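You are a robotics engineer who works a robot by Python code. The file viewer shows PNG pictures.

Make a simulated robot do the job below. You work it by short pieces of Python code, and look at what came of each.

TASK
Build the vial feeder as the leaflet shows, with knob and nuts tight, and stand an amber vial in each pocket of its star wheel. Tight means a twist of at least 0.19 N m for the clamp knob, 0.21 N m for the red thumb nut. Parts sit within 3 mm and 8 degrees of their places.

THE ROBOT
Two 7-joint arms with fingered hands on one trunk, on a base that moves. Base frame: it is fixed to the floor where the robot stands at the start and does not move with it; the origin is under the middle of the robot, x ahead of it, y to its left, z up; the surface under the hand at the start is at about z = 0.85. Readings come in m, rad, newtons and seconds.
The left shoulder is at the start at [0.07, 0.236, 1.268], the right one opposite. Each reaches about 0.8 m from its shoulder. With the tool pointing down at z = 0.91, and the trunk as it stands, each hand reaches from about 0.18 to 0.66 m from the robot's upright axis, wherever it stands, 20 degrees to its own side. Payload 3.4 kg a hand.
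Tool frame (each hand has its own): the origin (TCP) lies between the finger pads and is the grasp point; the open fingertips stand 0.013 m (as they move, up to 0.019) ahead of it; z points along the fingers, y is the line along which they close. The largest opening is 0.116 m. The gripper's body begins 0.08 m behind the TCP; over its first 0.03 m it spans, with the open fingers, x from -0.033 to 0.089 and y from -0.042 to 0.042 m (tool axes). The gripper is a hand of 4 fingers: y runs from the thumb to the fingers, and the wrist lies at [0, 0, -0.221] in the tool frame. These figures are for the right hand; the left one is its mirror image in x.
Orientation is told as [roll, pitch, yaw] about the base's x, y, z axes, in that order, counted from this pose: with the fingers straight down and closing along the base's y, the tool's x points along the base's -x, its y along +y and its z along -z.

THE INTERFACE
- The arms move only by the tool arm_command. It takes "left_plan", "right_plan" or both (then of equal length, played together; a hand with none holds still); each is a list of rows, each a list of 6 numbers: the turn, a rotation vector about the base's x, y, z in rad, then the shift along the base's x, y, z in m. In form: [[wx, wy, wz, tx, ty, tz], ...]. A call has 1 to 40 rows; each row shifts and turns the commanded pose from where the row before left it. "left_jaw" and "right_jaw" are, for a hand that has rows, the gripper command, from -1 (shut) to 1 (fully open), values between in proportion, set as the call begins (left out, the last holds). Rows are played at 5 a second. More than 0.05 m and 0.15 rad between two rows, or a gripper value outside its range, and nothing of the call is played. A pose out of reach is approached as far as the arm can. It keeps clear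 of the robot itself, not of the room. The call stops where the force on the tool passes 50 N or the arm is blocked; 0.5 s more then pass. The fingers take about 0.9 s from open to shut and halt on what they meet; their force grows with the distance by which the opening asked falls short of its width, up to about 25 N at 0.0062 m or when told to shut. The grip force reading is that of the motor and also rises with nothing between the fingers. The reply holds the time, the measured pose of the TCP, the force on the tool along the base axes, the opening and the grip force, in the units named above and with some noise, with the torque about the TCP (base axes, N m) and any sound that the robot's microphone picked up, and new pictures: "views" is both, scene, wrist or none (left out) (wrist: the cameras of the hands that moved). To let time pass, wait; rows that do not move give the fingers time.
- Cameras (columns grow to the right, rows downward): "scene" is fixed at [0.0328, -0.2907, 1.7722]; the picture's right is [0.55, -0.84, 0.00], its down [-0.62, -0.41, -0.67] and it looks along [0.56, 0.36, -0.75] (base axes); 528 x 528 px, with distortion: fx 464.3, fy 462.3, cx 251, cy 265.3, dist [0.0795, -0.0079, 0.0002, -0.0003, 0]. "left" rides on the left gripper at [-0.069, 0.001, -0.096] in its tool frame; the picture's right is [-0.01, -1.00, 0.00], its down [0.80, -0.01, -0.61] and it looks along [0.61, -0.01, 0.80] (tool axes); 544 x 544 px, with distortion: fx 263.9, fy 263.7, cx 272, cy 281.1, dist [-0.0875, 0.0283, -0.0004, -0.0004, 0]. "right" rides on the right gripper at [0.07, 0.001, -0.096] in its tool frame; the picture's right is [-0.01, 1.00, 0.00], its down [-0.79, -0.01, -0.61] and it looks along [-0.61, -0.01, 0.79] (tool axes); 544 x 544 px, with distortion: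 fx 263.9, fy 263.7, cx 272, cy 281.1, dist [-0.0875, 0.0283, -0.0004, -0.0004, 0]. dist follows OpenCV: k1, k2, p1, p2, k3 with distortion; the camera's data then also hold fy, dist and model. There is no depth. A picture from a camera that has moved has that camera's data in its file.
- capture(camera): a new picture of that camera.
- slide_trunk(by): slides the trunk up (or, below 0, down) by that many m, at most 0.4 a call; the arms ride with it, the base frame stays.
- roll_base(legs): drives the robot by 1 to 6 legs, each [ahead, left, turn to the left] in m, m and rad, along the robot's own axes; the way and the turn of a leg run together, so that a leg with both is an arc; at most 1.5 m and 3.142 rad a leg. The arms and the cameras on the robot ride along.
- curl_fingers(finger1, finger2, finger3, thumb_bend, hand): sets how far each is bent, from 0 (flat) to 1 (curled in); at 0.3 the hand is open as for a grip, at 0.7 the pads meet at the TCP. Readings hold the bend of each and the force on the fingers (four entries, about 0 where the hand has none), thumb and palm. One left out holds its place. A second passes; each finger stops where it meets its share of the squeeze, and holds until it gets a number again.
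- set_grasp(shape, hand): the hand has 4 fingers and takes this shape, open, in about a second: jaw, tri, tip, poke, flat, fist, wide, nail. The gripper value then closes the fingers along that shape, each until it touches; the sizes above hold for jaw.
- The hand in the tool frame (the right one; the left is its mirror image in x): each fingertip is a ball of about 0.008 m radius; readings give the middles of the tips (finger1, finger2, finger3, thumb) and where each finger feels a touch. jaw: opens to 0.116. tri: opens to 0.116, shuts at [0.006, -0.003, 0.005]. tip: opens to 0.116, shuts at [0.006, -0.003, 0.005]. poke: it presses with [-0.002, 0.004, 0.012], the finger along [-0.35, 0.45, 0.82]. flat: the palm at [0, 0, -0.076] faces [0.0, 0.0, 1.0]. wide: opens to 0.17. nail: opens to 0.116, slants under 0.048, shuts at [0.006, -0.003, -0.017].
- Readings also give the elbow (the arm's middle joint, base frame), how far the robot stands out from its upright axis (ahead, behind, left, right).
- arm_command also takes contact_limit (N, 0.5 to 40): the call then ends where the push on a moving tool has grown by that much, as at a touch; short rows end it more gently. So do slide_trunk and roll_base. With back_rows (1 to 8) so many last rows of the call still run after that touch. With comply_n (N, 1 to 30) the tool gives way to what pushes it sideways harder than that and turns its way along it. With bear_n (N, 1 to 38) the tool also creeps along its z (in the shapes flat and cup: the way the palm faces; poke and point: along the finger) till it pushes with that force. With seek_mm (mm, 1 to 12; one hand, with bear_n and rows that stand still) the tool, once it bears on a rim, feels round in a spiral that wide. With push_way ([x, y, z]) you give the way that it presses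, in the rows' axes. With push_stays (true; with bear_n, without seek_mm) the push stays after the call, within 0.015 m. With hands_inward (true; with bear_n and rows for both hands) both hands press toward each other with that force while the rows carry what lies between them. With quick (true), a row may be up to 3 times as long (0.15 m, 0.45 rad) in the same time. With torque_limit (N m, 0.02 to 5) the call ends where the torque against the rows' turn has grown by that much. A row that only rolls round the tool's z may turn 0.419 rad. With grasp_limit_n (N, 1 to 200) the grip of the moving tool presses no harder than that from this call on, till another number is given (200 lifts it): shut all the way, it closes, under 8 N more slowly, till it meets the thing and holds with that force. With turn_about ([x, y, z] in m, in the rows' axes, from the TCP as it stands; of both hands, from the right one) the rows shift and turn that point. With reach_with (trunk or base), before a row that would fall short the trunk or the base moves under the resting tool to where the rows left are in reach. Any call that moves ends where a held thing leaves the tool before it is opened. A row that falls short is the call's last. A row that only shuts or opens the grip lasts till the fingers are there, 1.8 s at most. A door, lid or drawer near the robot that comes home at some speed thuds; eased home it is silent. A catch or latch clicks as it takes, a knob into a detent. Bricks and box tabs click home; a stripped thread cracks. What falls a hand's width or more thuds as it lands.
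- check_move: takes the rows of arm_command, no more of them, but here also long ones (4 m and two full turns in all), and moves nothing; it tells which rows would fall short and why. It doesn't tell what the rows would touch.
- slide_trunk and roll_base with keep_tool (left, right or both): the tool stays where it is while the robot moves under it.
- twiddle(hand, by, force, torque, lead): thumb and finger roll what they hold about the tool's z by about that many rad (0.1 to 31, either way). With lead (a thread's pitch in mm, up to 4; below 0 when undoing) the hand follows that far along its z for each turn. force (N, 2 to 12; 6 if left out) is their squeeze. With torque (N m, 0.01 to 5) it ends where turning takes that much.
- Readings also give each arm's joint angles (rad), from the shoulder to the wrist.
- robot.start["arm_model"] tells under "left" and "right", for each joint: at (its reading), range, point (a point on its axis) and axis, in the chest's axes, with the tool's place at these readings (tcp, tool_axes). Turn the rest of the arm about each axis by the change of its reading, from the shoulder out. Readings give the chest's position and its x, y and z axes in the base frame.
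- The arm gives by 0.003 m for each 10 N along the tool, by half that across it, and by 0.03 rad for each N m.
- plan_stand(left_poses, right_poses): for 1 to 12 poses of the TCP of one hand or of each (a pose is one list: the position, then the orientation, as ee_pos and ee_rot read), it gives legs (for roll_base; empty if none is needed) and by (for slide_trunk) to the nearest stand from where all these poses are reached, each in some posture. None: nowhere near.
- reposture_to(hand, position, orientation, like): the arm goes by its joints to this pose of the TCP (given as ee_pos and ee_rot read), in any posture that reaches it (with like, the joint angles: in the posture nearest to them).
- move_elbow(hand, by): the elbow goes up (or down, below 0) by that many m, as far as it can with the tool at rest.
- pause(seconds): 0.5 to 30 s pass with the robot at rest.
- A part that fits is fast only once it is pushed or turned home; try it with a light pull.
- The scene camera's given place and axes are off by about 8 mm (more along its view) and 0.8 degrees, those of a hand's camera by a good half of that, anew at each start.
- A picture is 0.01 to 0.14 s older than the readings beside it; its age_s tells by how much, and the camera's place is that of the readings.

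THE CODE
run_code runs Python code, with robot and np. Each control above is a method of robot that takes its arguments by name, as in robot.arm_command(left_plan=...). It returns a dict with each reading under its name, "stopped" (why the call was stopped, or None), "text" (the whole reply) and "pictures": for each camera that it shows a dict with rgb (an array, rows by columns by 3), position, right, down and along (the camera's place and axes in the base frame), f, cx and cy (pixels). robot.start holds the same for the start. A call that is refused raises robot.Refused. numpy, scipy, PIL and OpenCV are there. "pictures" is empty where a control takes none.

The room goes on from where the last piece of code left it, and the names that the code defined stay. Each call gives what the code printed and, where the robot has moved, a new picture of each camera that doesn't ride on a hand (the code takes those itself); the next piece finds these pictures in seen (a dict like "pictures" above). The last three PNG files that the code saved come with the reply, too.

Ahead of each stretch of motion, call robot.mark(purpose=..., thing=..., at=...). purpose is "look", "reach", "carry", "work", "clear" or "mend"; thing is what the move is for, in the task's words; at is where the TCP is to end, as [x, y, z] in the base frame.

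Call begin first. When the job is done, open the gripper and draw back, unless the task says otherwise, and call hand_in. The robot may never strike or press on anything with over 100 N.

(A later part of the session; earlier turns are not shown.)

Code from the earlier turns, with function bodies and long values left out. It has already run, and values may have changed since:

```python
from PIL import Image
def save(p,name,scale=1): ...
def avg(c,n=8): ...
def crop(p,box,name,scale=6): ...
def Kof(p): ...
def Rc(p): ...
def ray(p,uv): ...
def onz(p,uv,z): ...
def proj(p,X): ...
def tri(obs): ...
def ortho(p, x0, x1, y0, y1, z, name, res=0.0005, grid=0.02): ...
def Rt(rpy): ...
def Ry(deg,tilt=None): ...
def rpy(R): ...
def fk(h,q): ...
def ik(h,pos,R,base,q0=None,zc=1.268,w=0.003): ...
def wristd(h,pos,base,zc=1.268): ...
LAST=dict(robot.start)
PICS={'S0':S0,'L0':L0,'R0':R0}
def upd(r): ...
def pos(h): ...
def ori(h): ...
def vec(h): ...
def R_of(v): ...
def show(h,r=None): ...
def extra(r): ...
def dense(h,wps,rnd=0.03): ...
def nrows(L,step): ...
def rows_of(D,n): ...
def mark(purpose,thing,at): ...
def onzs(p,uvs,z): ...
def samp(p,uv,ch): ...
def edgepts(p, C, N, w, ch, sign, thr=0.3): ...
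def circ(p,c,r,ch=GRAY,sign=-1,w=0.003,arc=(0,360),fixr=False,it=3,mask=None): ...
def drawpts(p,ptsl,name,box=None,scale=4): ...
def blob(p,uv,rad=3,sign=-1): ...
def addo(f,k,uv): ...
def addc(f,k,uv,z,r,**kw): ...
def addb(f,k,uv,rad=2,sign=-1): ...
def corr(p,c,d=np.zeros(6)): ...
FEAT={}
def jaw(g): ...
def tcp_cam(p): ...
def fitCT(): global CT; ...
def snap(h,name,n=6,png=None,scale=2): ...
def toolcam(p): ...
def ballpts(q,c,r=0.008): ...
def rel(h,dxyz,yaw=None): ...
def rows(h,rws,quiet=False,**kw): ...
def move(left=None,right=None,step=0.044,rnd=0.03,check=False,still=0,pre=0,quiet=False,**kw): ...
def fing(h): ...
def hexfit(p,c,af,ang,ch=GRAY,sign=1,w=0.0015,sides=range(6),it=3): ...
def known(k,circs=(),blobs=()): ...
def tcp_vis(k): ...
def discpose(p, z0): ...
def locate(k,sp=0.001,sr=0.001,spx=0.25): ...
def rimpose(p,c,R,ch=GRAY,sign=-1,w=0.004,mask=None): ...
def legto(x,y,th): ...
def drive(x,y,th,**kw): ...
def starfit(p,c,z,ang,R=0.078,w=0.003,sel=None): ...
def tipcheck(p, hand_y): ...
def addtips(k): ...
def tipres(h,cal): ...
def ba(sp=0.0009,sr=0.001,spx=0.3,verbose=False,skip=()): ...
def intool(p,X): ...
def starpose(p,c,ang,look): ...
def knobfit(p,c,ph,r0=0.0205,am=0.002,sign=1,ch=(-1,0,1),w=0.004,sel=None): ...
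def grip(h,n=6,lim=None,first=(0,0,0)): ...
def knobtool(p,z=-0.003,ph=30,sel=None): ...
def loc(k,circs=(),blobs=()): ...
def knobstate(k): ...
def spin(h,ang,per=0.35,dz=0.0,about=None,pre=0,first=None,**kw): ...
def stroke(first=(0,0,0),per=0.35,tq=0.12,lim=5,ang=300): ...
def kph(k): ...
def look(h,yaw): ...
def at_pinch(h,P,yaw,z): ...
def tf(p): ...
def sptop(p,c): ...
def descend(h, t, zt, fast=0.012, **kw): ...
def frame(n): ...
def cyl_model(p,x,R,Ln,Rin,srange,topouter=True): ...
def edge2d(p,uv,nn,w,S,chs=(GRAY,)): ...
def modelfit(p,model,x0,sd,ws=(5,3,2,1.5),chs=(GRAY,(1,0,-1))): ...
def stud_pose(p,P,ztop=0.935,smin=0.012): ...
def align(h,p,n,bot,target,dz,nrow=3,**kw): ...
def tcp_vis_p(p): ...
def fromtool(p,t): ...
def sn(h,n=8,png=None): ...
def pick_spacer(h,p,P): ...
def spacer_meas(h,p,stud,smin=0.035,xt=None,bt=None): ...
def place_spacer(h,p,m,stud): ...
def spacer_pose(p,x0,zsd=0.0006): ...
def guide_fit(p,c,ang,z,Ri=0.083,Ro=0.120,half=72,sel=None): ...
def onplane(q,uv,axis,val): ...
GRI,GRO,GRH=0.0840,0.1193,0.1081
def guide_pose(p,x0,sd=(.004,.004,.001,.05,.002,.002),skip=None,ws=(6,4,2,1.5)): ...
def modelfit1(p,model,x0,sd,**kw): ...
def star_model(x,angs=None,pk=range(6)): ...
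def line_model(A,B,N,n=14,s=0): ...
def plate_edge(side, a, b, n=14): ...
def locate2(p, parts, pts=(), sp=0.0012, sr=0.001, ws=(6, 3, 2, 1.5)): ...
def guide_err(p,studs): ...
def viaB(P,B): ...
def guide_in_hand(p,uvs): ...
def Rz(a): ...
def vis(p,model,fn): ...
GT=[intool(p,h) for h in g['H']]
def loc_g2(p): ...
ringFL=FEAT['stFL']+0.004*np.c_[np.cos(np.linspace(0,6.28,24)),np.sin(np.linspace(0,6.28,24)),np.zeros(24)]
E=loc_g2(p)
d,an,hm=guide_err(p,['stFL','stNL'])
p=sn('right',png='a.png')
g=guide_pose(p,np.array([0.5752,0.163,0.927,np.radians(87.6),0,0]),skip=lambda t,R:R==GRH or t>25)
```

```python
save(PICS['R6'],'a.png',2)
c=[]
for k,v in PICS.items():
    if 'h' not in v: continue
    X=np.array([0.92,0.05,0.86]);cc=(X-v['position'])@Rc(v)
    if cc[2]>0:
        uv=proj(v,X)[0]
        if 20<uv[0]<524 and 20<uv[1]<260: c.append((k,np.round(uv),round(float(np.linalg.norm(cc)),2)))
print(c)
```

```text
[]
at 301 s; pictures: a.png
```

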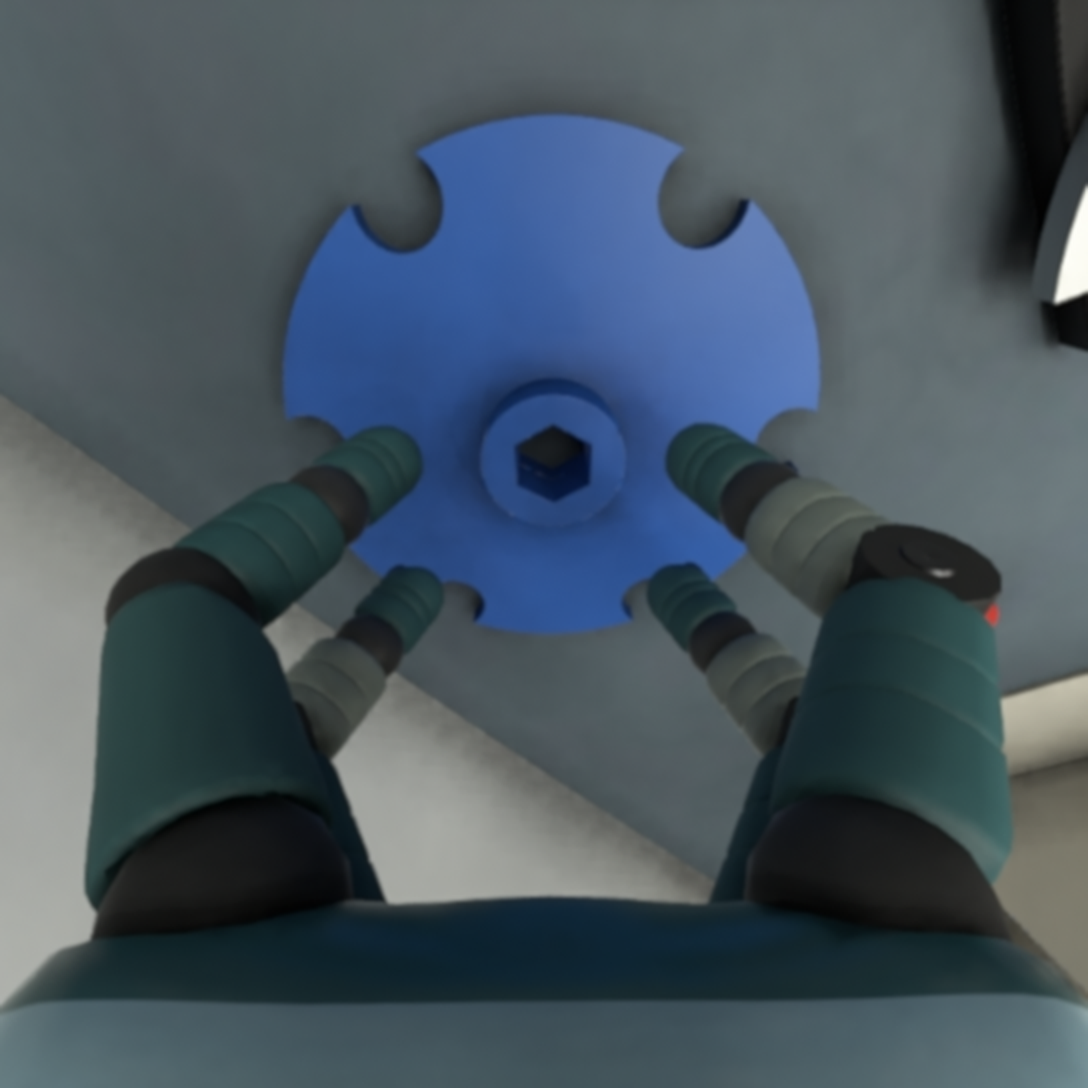

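```python
q=PICS['R6']
for uv in [(1,198),(355,450),(502,347),(543,336),(507,387),(543,379),(496,308)]: print(uv,onz(q,uv,0.853))
wr=[[0.62,0.16,0.995,170],[0.76,0.02,0.985,150],[0.858,0.016,0.93,140]]
wl=[[0.4618,0.4105,0.97,-70],[0.4618,0.4105,0.915,-60]]
rc=move(right=wr,left=wl,check=True)
print(LAST['left_joint angles'])
```

```text
(1, 198) [ 1.0446 -0.2649  0.853 ]
(355, 450) [1.0833 0.2159 0.853 ]
(502, 347) [0.8524 0.0976 0.853 ]
(543, 336) [0.8186 0.1077 0.853 ]
(507, 387) [0.8647 0.1839 0.853 ]
(543, 379) [0.83   0.1947 0.853 ]
(496, 308) [0.8443 0.0361 0.853 ]
12 rows: every row is in reach
left fingertips at the last pose, as now bent (base frame): [[0.493, 0.406, 0.912], [0.474, 0.439, 0.912], [0.429, 0.413, 0.912], [0.448, 0.381, 0.911]]
right fingertips at the last pose, as now bent (base frame): [[0.854, -0.016, 0.945], [0.825, 0.008, 0.945], [0.861, 0.051, 0.945], [0.89, 0.027, 0.946]]
[1.679, 1.436, -2.107, 2.258, 1.302, -1.236, 0.517]
at 301 s; pictures: scene
```

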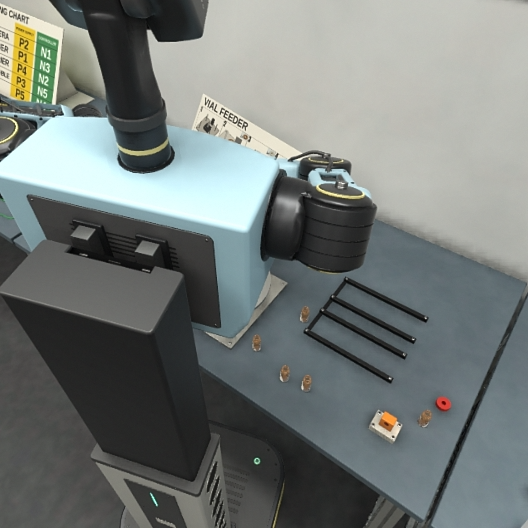

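```python
mark('reach','red thumb nut',[0.858,0.016,0.866])
r=upd(robot.set_grasp(shape='jaw',hand='right'));show('right')
def level(h):
    # rotation vector that makes the tool upright
    z=ori(h)[:,2];return np.cross(z,[0,0,-1.])
print(np.degrees(level('right')),np.degrees(level('left')))
```

```text
right pos [0.5782, 0.2624, 0.9861] rot [  0.57  -0.52 177.67] F [-0.6, -0.1, 0.3] T [-0.01, 0.01, -0.02] gap 0.1136 grip 0.0 q [1.11, -0.077, -1.663, 1.497, -2.018, 1.494, 0.354] stopped None t 301.7
[ 0.5516 -0.5385  0.    ] [ 0.1589 -0.184   0.    ]
at 302 s; pictures: scene
```

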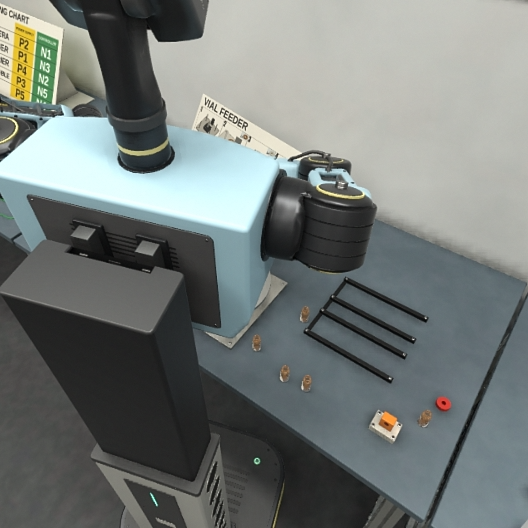

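```python
wr=[[0.62,0.16,0.995,170],[0.76,0.02,0.985,150],[0.858,0.016,0.945,140],[0.858,0.016,0.905,140]]
wl=[[0.4618,0.4105,0.97,-64],[0.4618,0.4105,0.905,-60]]
move(right=wr,left=wl,step=0.036,right_jaw=jaw(0.034),left_jaw=jaw(0.034),still=1)
pl=sn('left',png='a.png');pr=sn('right',png='b.png');fing('left');fing('right')
```

```text
left pos [0.4599, 0.4098, 0.9053] rot [ -0.23   0.23 -60.1 ] F [0.0, 0.5, 0.4] T [0.01, -0.01, 0.05] gap 0.0345 grip 0.1 q [1.206, 1.358, -2.168, 2.25, 0.791, -0.948, 1.429] stopped None t 305.6
right pos [0.8574, 0.0166, 0.9065] rot [ -0.23  -0.34 140.2 ] F [0.2, 0.0, -0.6] T [-0.01, 0.02, 0.01] gap 0.0338 grip 0.0 q [1.065, 0.545, -1.532, 1.178, -1.894, 1.196, 0.08] stopped None t 305.6
  > left joints allow a turn about the tool's z of: [4.538, -1.571]
  > right joints allow a turn about the tool's z of: [2.967, -2.967]
L134 tcp by cam [0.4608 0.4091 0.9057] [ -0.12   0.23 -60.01] reading [0.4599 0.4098 0.9053]
R135 tcp by cam [0.8582 0.017  0.9057] [ -0.33  -0.27 140.13] reading [0.8574 0.0166 0.9065]
left tips [[-0.0188, 0.0249, 0.0031], [0.0194, 0.0245, 0.0039], [0.0188, -0.0246, 0.0031], [-0.0178, -0.0246, 0.0049]] f [0.0, 0.0, 0.0, 0.0, 0.1, 0.1]
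right tips [[0.0193, 0.0247, 0.0049], [-0.0193, 0.0247, 0.0048], [-0.0188, -0.0248, 0.0045], [0.0177, -0.0244, 0.0045]] f [0.0, 0.0, 0.0, 0.0, 0.0, 0.0]
at 306 s; pictures: scene, a.png, b.png
```

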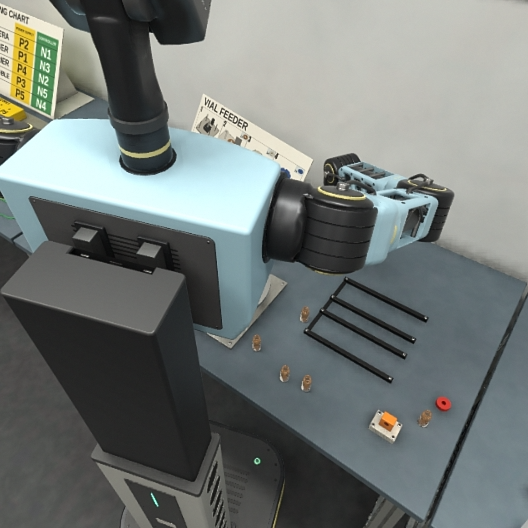

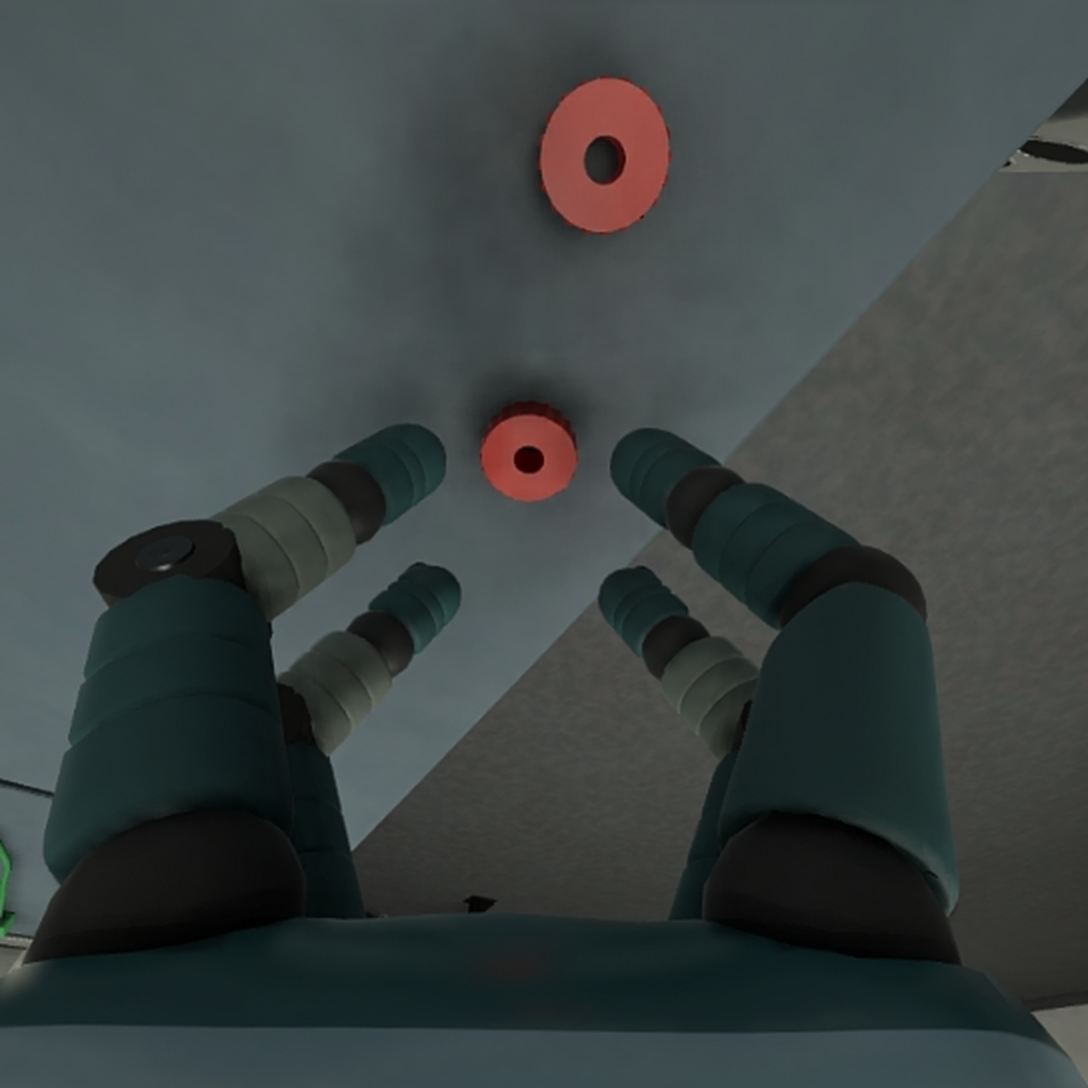

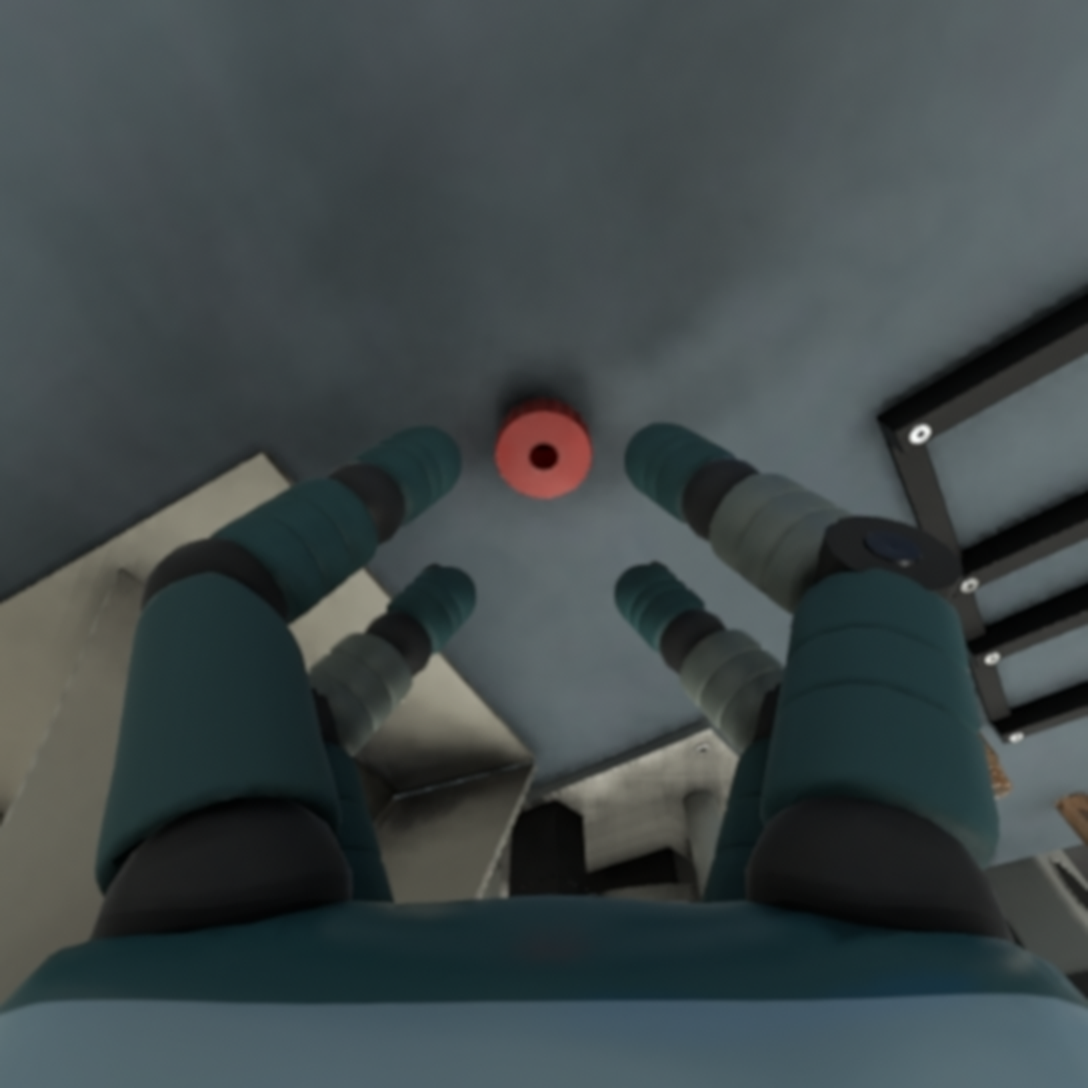

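```python
RD=(1,-0.5,-0.5)
for pp,uv in [(pl,(264.3,229.3)),(pl,(302,79.5)),(pr,(272,228))]:
    c=onz(pp,uv,0.8645);a=circ(pp,c,0.014,ch=RD,sign=-1,w=0.003);b=circ(pp,c,0.004,ch=RD,sign=1,w=0.002)
    print(a['c'],a['r'],a['res'],b['c'],b['r'],intool(pp,a['c']))
crop(pl,(230,190,300,260),'a.png',12);crop(pl,(260,30,345,125),'b.png',10)
```

```text
[0.4615 0.4099 0.8645] 0.01370856811891637 8.45136800270525e-05 [0.4615 0.41   0.8645] 0.004255758499410778 [0.0002 0.0011 0.0412]
[0.4829 0.3405 0.8645] 0.013710086795450382 0.0001594702657480053 [0.4832 0.3407 0.8645] 0.003992847542204584 [-0.0706 -0.015   0.0409]
[0.8592 0.0164 0.8645] 0.013790561299287086 8.367630640626449e-05 [0.859  0.0166 0.8645] 0.004209994793672688 [0.0014 0.     0.0412]
at 306 s; pictures: a.png, b.png
```

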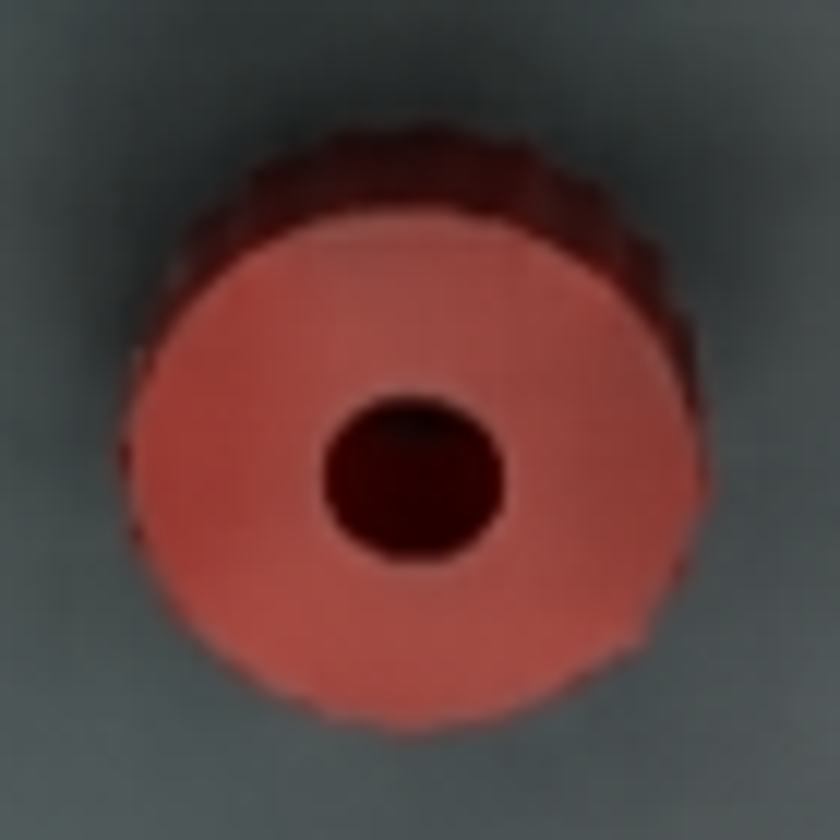

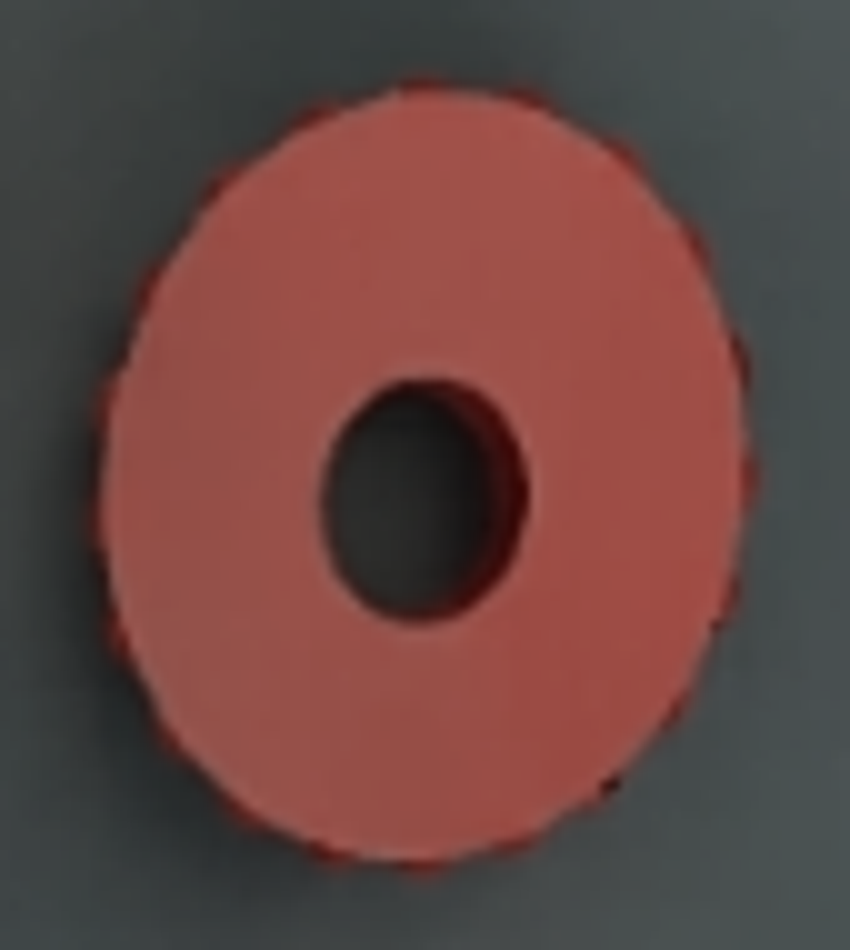

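```python
def nut_pose(p,c0,th=0.012,sdz=0.003,mask=None,bottom=True,ws=(5,3,2,1.5),tilt=0.002):
    def m(x):
        top=x[:3];a,b,n=frame(np.array([x[4],x[5],1.]));C=[];N=[];S=[]
        v=p['position']-top;v=v-(v@n)*n;u=v/np.linalg.norm(v);w=np.cross(n,u)
        for t in np.radians(np.arange(0,360,8)):
            e=np.cos(t)*u+np.sin(t)*w
            if mask is None or mask(np.degrees(t)): C.append(top+NR*e);N.append(e);S.append(-1)
        for t in np.radians(np.arange(0,360,20)):
            e=np.cos(t)*u+np.sin(t)*w;C.append(top+NH*e);N.append(e);S.append(1)
        if bottom:
            for t in np.radians(np.linspace(-35,35,15)):
                e=np.cos(t)*u+np.sin(t)*w;C.append(top-x[3]*n+(NR+0.0002)*e);N.append(e);S.append(-1)
        return np.array(C),np.array(N),np.array(S)
    x,E,e,M=modelfit(p,m,np.r_[c0,th,0,0],np.array([.003,.003,sdz,.002,tilt,tilt]),ws=ws,chs=(RD,))
    return dict(x=x,E=E,e=e,M=M)
NR,NH=0.0137,0.0042
tt={}
for h,pp,uv in [('left',pl,(264.3,229.3)),('right',pr,(272,228))]:
    a=nut_pose(pp,onz(pp,uv,0.8645),sdz=0.0007);tt[h]=intool(pp,a['x'][:3]);print(a['x'],a['e'],tt[h])
```

```text
[ 0.4615  0.4099  0.8646  0.0088 -0.      0.0002] 0.07948394071275049 [0.0002 0.0011 0.041 ]
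[ 0.8594  0.0163  0.8651  0.0083 -0.0002  0.    ] 0.06899412952189476 [0.0016 0.     0.0405]
at 306 s; pictures: none, as the robot has not moved
```

```python
c=[]
for k,v in PICS.items():
    if 'h' not in v: continue
    for n in ['nut1','nut2']:
        X=FEAT[n];cc=(X-v['position'])@Rc(v)
        if cc[2]>0:
            uv=proj(v,X)[0];d=v['position']-X;el=np.degrees(np.arctan2(d[2],np.hypot(*d[:2])))
            if 15<uv[0]<529 and 15<uv[1]<400 and el<50 and np.linalg.norm(d)<0.26 and v['h']=='left': c.append((k,n,np.round(uv),round(float(np.linalg.norm(cc)),2),round(el)))
print(c)
ims=[]
for k,n,uv,d,el in c[:24]:
    u,v=map(int,uv);ims.append(np.array(Image.fromarray(PICS[k]['rgb']).crop((u-28,v-28,u+28,v+28)).resize((224,224),Image.BICUBIC)))
while len(ims)%6: ims.append(np.zeros((224,224,3),'u1'))
if ims: Image.fromarray(np.vstack([np.hstack(ims[i:i+6]) for i in range(0,len(ims),6)])).save('a.png')
```

```text
[('L104', 'nut2', array([200., 308.]), 0.21, 45)]
at 306 s; pictures: a.png
```

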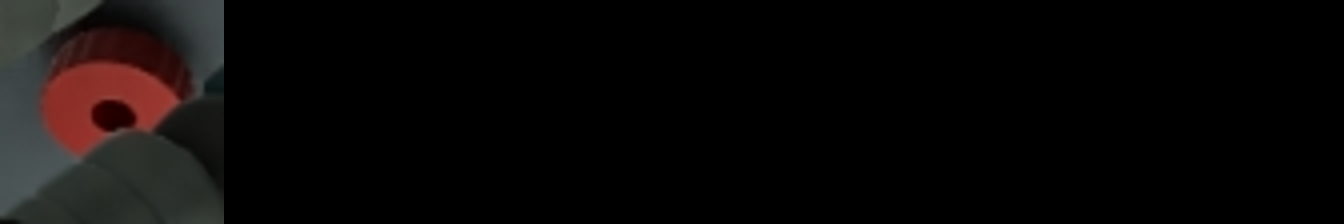

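```python
def desc_rows(h,t,dz,prof=(0.3,0.28,0.2,0.1,0.05,0.035,0.035)):
    d=ori(h)@np.array([t[0],t[1],0]);w=np.array(prof)/np.sum(prof)
    return [[0.,0.,0.,float(d[0]*(i==0)),float(d[1]*(i==0)),float(-dz*ww)] for i,ww in enumerate(w)]
mark('reach','red thumb nut',[0.4615,0.41,0.865])
r=upd(robot.arm_command(left_plan=desc_rows('left',tt['left'],0.042),right_plan=desc_rows('right',tt['right'],0.042),contact_limit=2))
show('left');show('right');fing('left');fing('right')
pl=sn('left',png='a.png');pr=sn('right',png='b.png')
```

```text
left pos [0.4612, 0.4102, 0.8636] rot [ -0.06   0.06 -60.05] F [0.6, -0.9, 1.7] T [-0.04, -0.05, 0.0] gap 0.0344 grip 0.0 q [1.11, 1.239, -2.168, 2.105, 0.733, -0.853, 1.496] stopped None t 308.3
right pos [0.858, 0.0163, 0.864] rot [ -0.23  -0.34 140.2 ] F [-0.7, 0.9, 2.3] T [-0.02, 0.0, 0.03] gap 0.0338 grip 0.0 q [1.004, 0.459, -1.541, 1.004, -1.897, 1.108, 0.01] stopped None t 308.3
left tips [[-0.0188, 0.0249, 0.0031], [0.0194, 0.0245, 0.0039], [0.0188, -0.0246, 0.0031], [-0.0178, -0.0246, 0.0049]] f [0.5, 0.0, 0.0, 0.0, 0.6, 0.1]
right tips [[0.0193, 0.0247, 0.0049], [-0.0193, 0.0247, 0.0048], [-0.0188, -0.0248, 0.0045], [0.0177, -0.0244, 0.0045]] f [1.3, 0.1, 0.1, 0.1, 0.0, 0.0]
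L136 tcp by cam [0.4618 0.4098 0.864 ] [ -0.1    0.09 -60.  ] reading [0.4612 0.4102 0.8636]
R137 tcp by cam [0.8587 0.0156 0.8632] [ -0.31  -0.31 140.25] reading [0.858  0.0163 0.864 ]
at 308 s; pictures: scene, a.png, b.png
```

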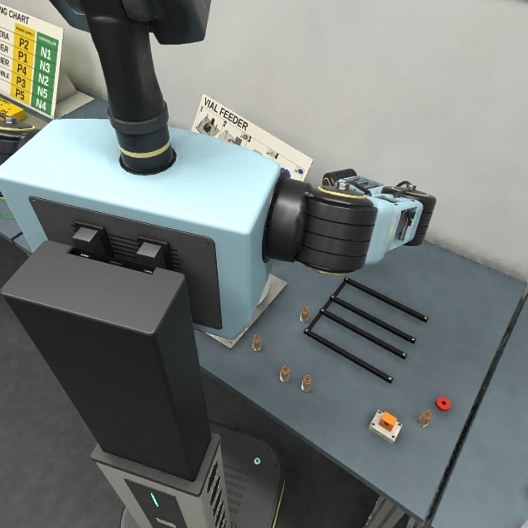

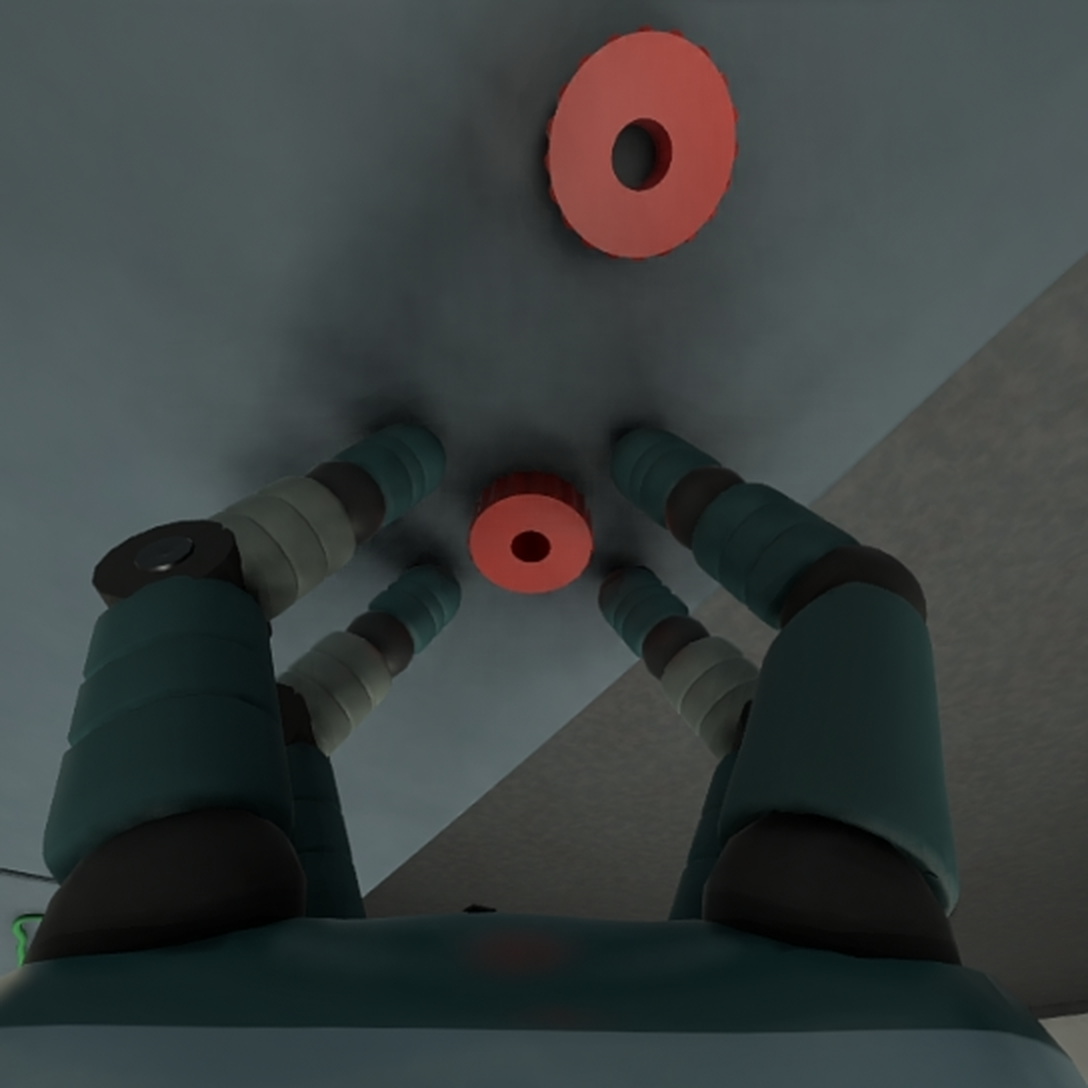

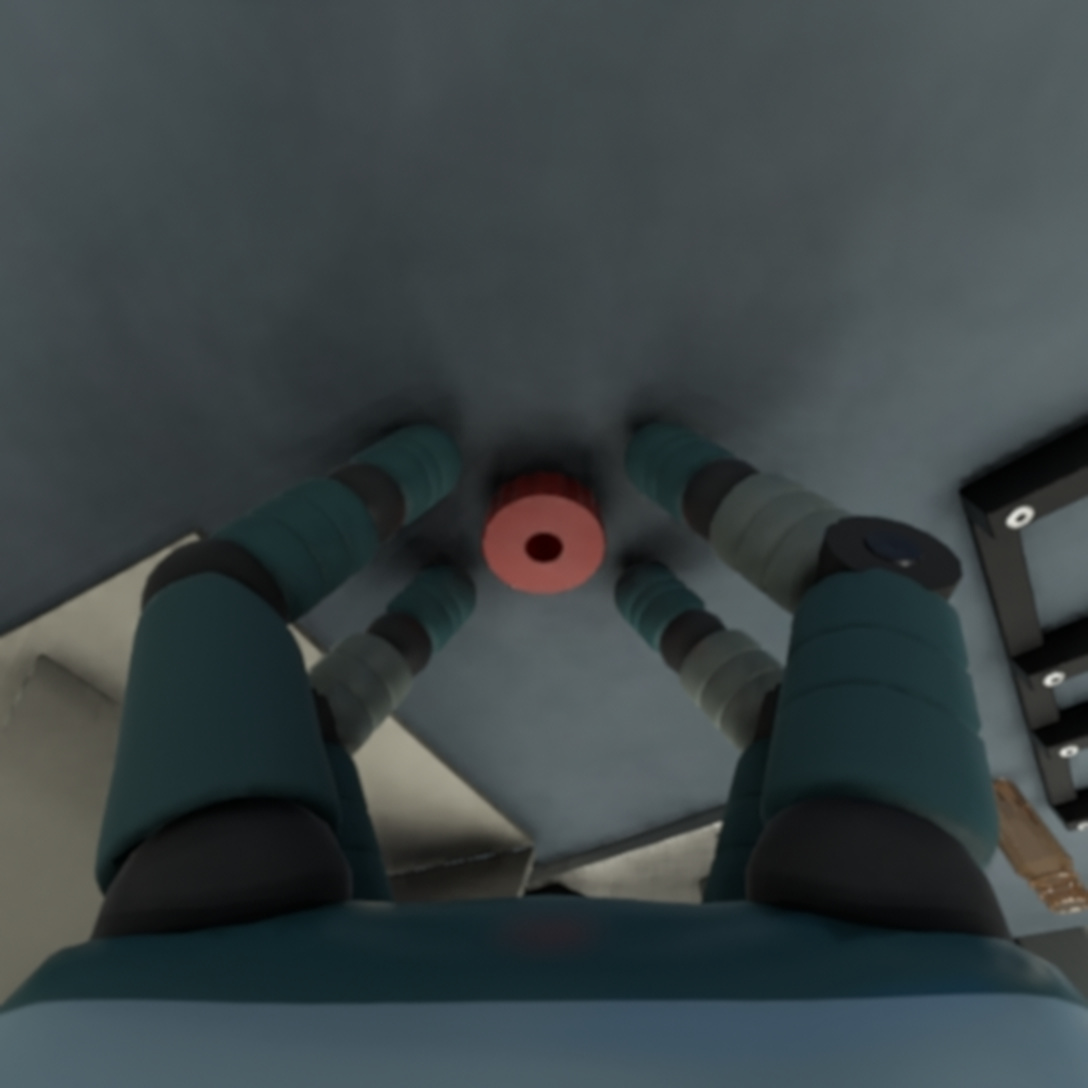

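```python
for h,pp,uv in [('left',pl,(265.3,273)),('right',pr,(272,273.5))]:
    a=nut_pose(pp,onz(pp,uv,0.863),sdz=0.003);print(a['x'],a['e'],intool(pp,a['x'][:3]))
z6=[[0,0,0,0,0,0.0003]]+[[0.]*6]*5
r=upd(robot.arm_command(left_plan=z6,right_plan=z6,left_jaw=-1,right_jaw=-1,grasp_limit_n=8))
show('left');show('right');fing('left');fing('right');print(r['text'])
pl=sn('left');pr=sn('right');crop(pl,(190,200,350,340),'a.png',6);crop(pr,(190,200,350,340),'b.png',6)
```

```text
[ 0.4613  0.4099  0.8647  0.0094 -0.0004  0.0007] 0.0780734468923326 [ 0.0004 -0.0004 -0.0006]
[ 0.8583  0.0161  0.864   0.0093 -0.0006  0.0006] 0.09529773492137224 [-0.0006 -0.0001 -0.0008]
left pos [0.4621, 0.4122, 0.8634] rot [ -0.06   0.17 -60.05] F [-0.7, -0.6, -0.8] T [-0.03, -0.02, -0.01] gap 0.0001 grip 6.0 q [1.11, 1.241, -2.168, 2.105, 0.737, -0.853, 1.494] stopped None t 311.2
right pos [0.8605, 0.0172, 0.8636] rot [ -0.46  -0.29 140.2 ] F [0.2, -0.6, 0.8] T [0.01, 0.0, 0.0] gap 0.0 grip 7.7 q [1.004, 0.457, -1.541, 1.0, -1.895, 1.108, 0.007] stopped None t 311.2
left tips [[-0.0193, 0.0037, 0.003], [0.0191, 0.0021, 0.0033], [0.0184, -0.0058, 0.0029], [-0.0201, -0.0021, 0.0028]] f [5.5, 7.0, 3.8, 0.0, 5.1, 0.0]
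right tips [[0.0189, 0.0068, 0.004], [-0.0194, 0.0026, 0.0018], [-0.0189, -0.0043, 0.003], [0.0193, -0.0041, 0.003]] f [12.6, 0.0, 0.0, 0.1, 0.1, 0.0]
clock: 311.2
left_ee_pos: [0.4621, 0.4122, 0.8634]
left_ee_rot: [-0.001, 0.003, -1.048]
left_ft_force: [-0.7, -0.6, -0.8]
left_mean force: [-0.22, 0.1, 0.76]
left_ft_torque: [-0.03, -0.02, -0.01]
left_finger_gap: 0.0001
left_grip_force: 6.0
left_shape: tip
left_bend: [0.72, 0.73, 0.72, 0.7]
left_finger forces: [5.5, 7.0, 3.8, 0.0, 5.1, 0.0]
left_fingertips: [[-0.0193, 0.0037, 0.003], [0.0191, 0.0021, 0.0033], [0.0184, -0.0058, 0.0029], [-0.0201, -0.0021, 0.0028]]
left_touch: [[-0.0135, 0.0022, 0.003], [0.0124, 0.0017, 0.0026], [0.0132, -0.0042, 0.0031], [-0.0144, -0.0018, 0.0018]]
left_joint angles: [1.11, 1.241, -2.168, 2.105, 0.737, -0.853, 1.494]
left_elbow: [0.3242, 0.5762, 1.3003]
right_ee_pos: [0.8605, 0.0172, 0.8636]
right_ee_rot: [-0.008, -0.005, 2.447]
right_ft_force: [0.2, -0.6, 0.8]
right_mean force: [-0.04, -0.03, 0.47]
right_ft_torque: [0.01, 0.0, 0.0]
right_finger_gap: 0.0
right_grip_force: 7.7
right_shape: jaw
right_bend: [0.7, 0.73, 0.72, 0.73]
right_finger forces: [12.6, 0.0, 0.0, 0.1, 0.1, 0.0]
right_fingertips: [[0.0189, 0.0068, 0.004], [-0.0194, 0.0026, 0.0018], [-0.0189, -0.0043, 0.003], [0.0193, -0.0041, 0.003]]
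right_touch: [[0.0161, 0.0039, 0.0034], -, -, -]
right_joint angles: [1.004, 0.457, -1.541, 1.0, -1.895, 1.108, 0.007]
right_elbow: [0.6617, -0.18, 1.2283]
left joints allow a turn about the tool's z of: [4.538, -1.571]
right joints allow a turn about the tool's z of: [3.142, -2.967]
trunk travel left (down, up): [-0.875, 0.065]
robot x, y, heading: [0.3, 0.063, 0.272]
stands out: [0.589, 0.263, 0.559, 0.395]
chest position: [0.3, 0.065, 1.3656]
chest axes: [[0.9626, 0.2711, -0.0024], [-0.2711, 0.9626, -0.0006], [0.0021, 0.0012, 1.0]]
L138 tcp by cam [0.462  0.4103 0.864 ] [ -0.13   0.13 -59.99] reading [0.4621 0.4122 0.8634]
R139 tcp by cam [0.8604 0.0159 0.8642] [ -0.36  -0.27 140.25] reading [0.8605 0.0172 0.8636]
at 311 s; pictures: scene, a.png, b.png
```

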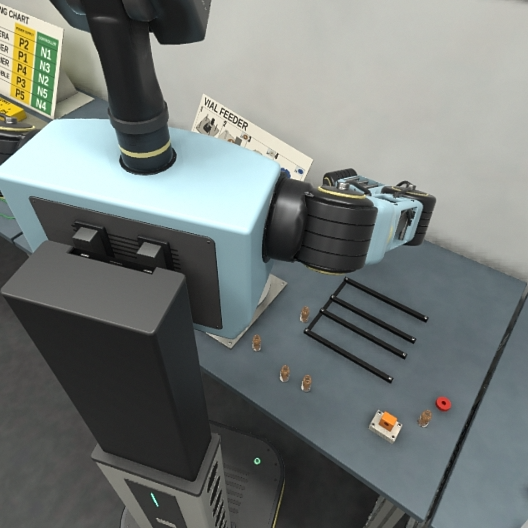

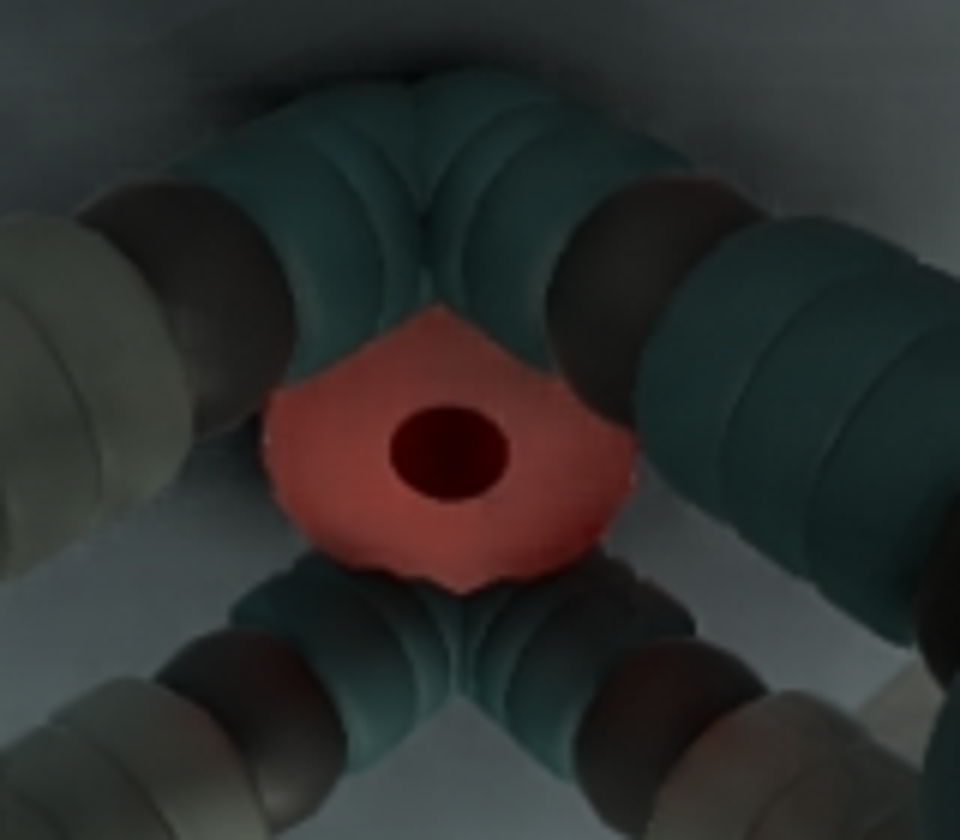

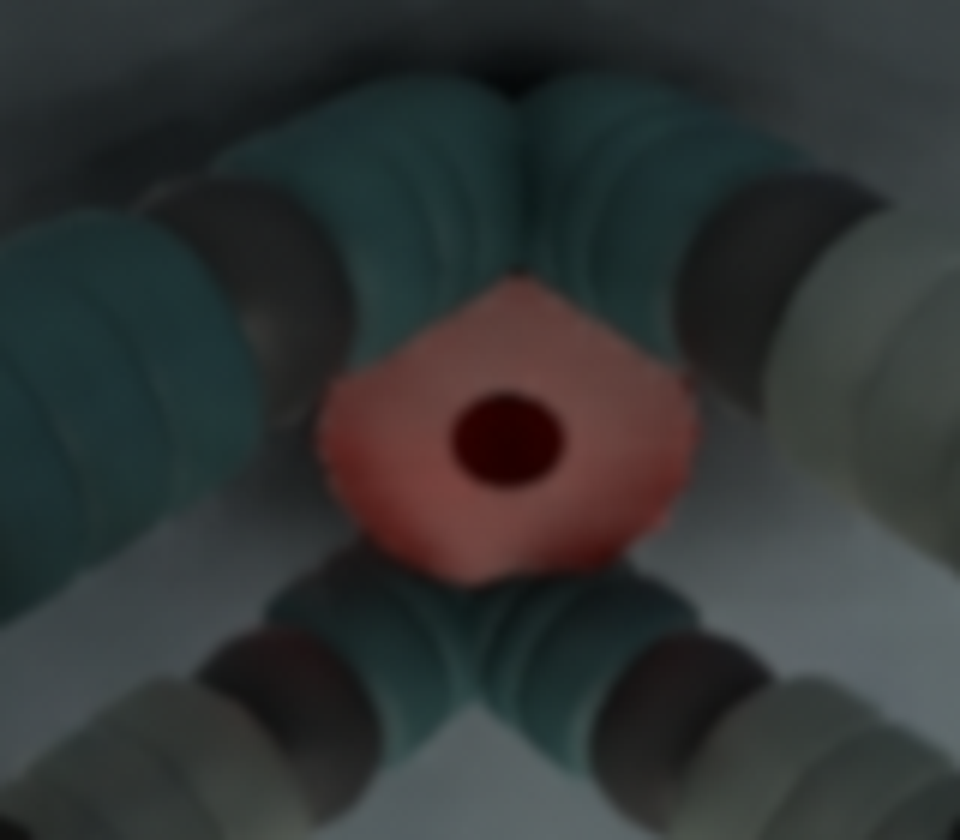

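```python
r=robot.capture(camera='right');print(r.keys());print(r['text'][:1500])
```

```text
dict_keys(['stopped', 'text', 'taken', 'pictures'])
taken
at 311 s; pictures: none, as the robot has not moved
```

```python
mark('carry','red thumb nut',[0.6547,0.2364,0.947])
up=[[0,0,0,0,0,0.002],[0,0,0,0,0,0.004],[0,0,0,0,0,0.006]]
r=upd(robot.arm_command(left_plan=up,right_plan=up))
show('left');show('right');fing('left');fing('right');print(r['left_touch'],r['right_touch'])
pl=sn('left');pr=sn('right');crop(pl,(190,200,350,340),'a.png',6);crop(pr,(190,200,350,340),'b.png',6)
```

```text
left pos [0.4594, 0.411, 0.8757] rot [ -0.06   0.17 -60.05] F [0.3, 0.3, 0.0] T [-0.01, 0.0, 0.0] gap 0.0001 grip 5.5 q [1.129, 1.278, -2.161, 2.15, 0.745, -0.883, 1.477] stopped None t 312.5
right pos [0.8594, 0.0167, 0.8762] rot [ -0.17  -0.23 140.2 ] F [-1.3, 0.5, -0.2] T [0.01, 0.01, -0.02] gap 0.0 grip 8.2 q [1.021, 0.48, -1.538, 1.045, -1.895, 1.133, 0.026] stopped None t 312.5
left tips [[-0.0189, 0.0041, 0.0041], [0.0192, 0.0028, 0.0031], [0.0191, -0.0053, 0.0025], [-0.0201, -0.0021, 0.0028]] f [7.1, 7.9, 5.7, 0.0, 6.2, 0.0]
right tips [[0.0189, 0.0068, 0.004], [-0.019, 0.0018, 0.001], [-0.0189, -0.0043, 0.003], [0.0193, -0.0041, 0.003]] f [11.5, 0.1, 0.0, 0.1, 0.0, 0.1]
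[[-0.0137, 0.0032, 0.0038], [0.0133, 0.0007, 0.003], [0.0128, -0.0029, 0.0029], [-0.014, -0.0019, 0.0017]] [[0.0157, 0.0043, 0.0037], None, None, None]
L140 tcp by cam [0.4604 0.4096 0.8764] [ -0.14   0.24 -60.02] reading [0.4594 0.411  0.8757]
R141 tcp by cam [0.8603 0.0159 0.8744] [ -0.36  -0.25 140.28] reading [0.8594 0.0167 0.8762]
at 313 s; pictures: scene, a.png, b.png
```

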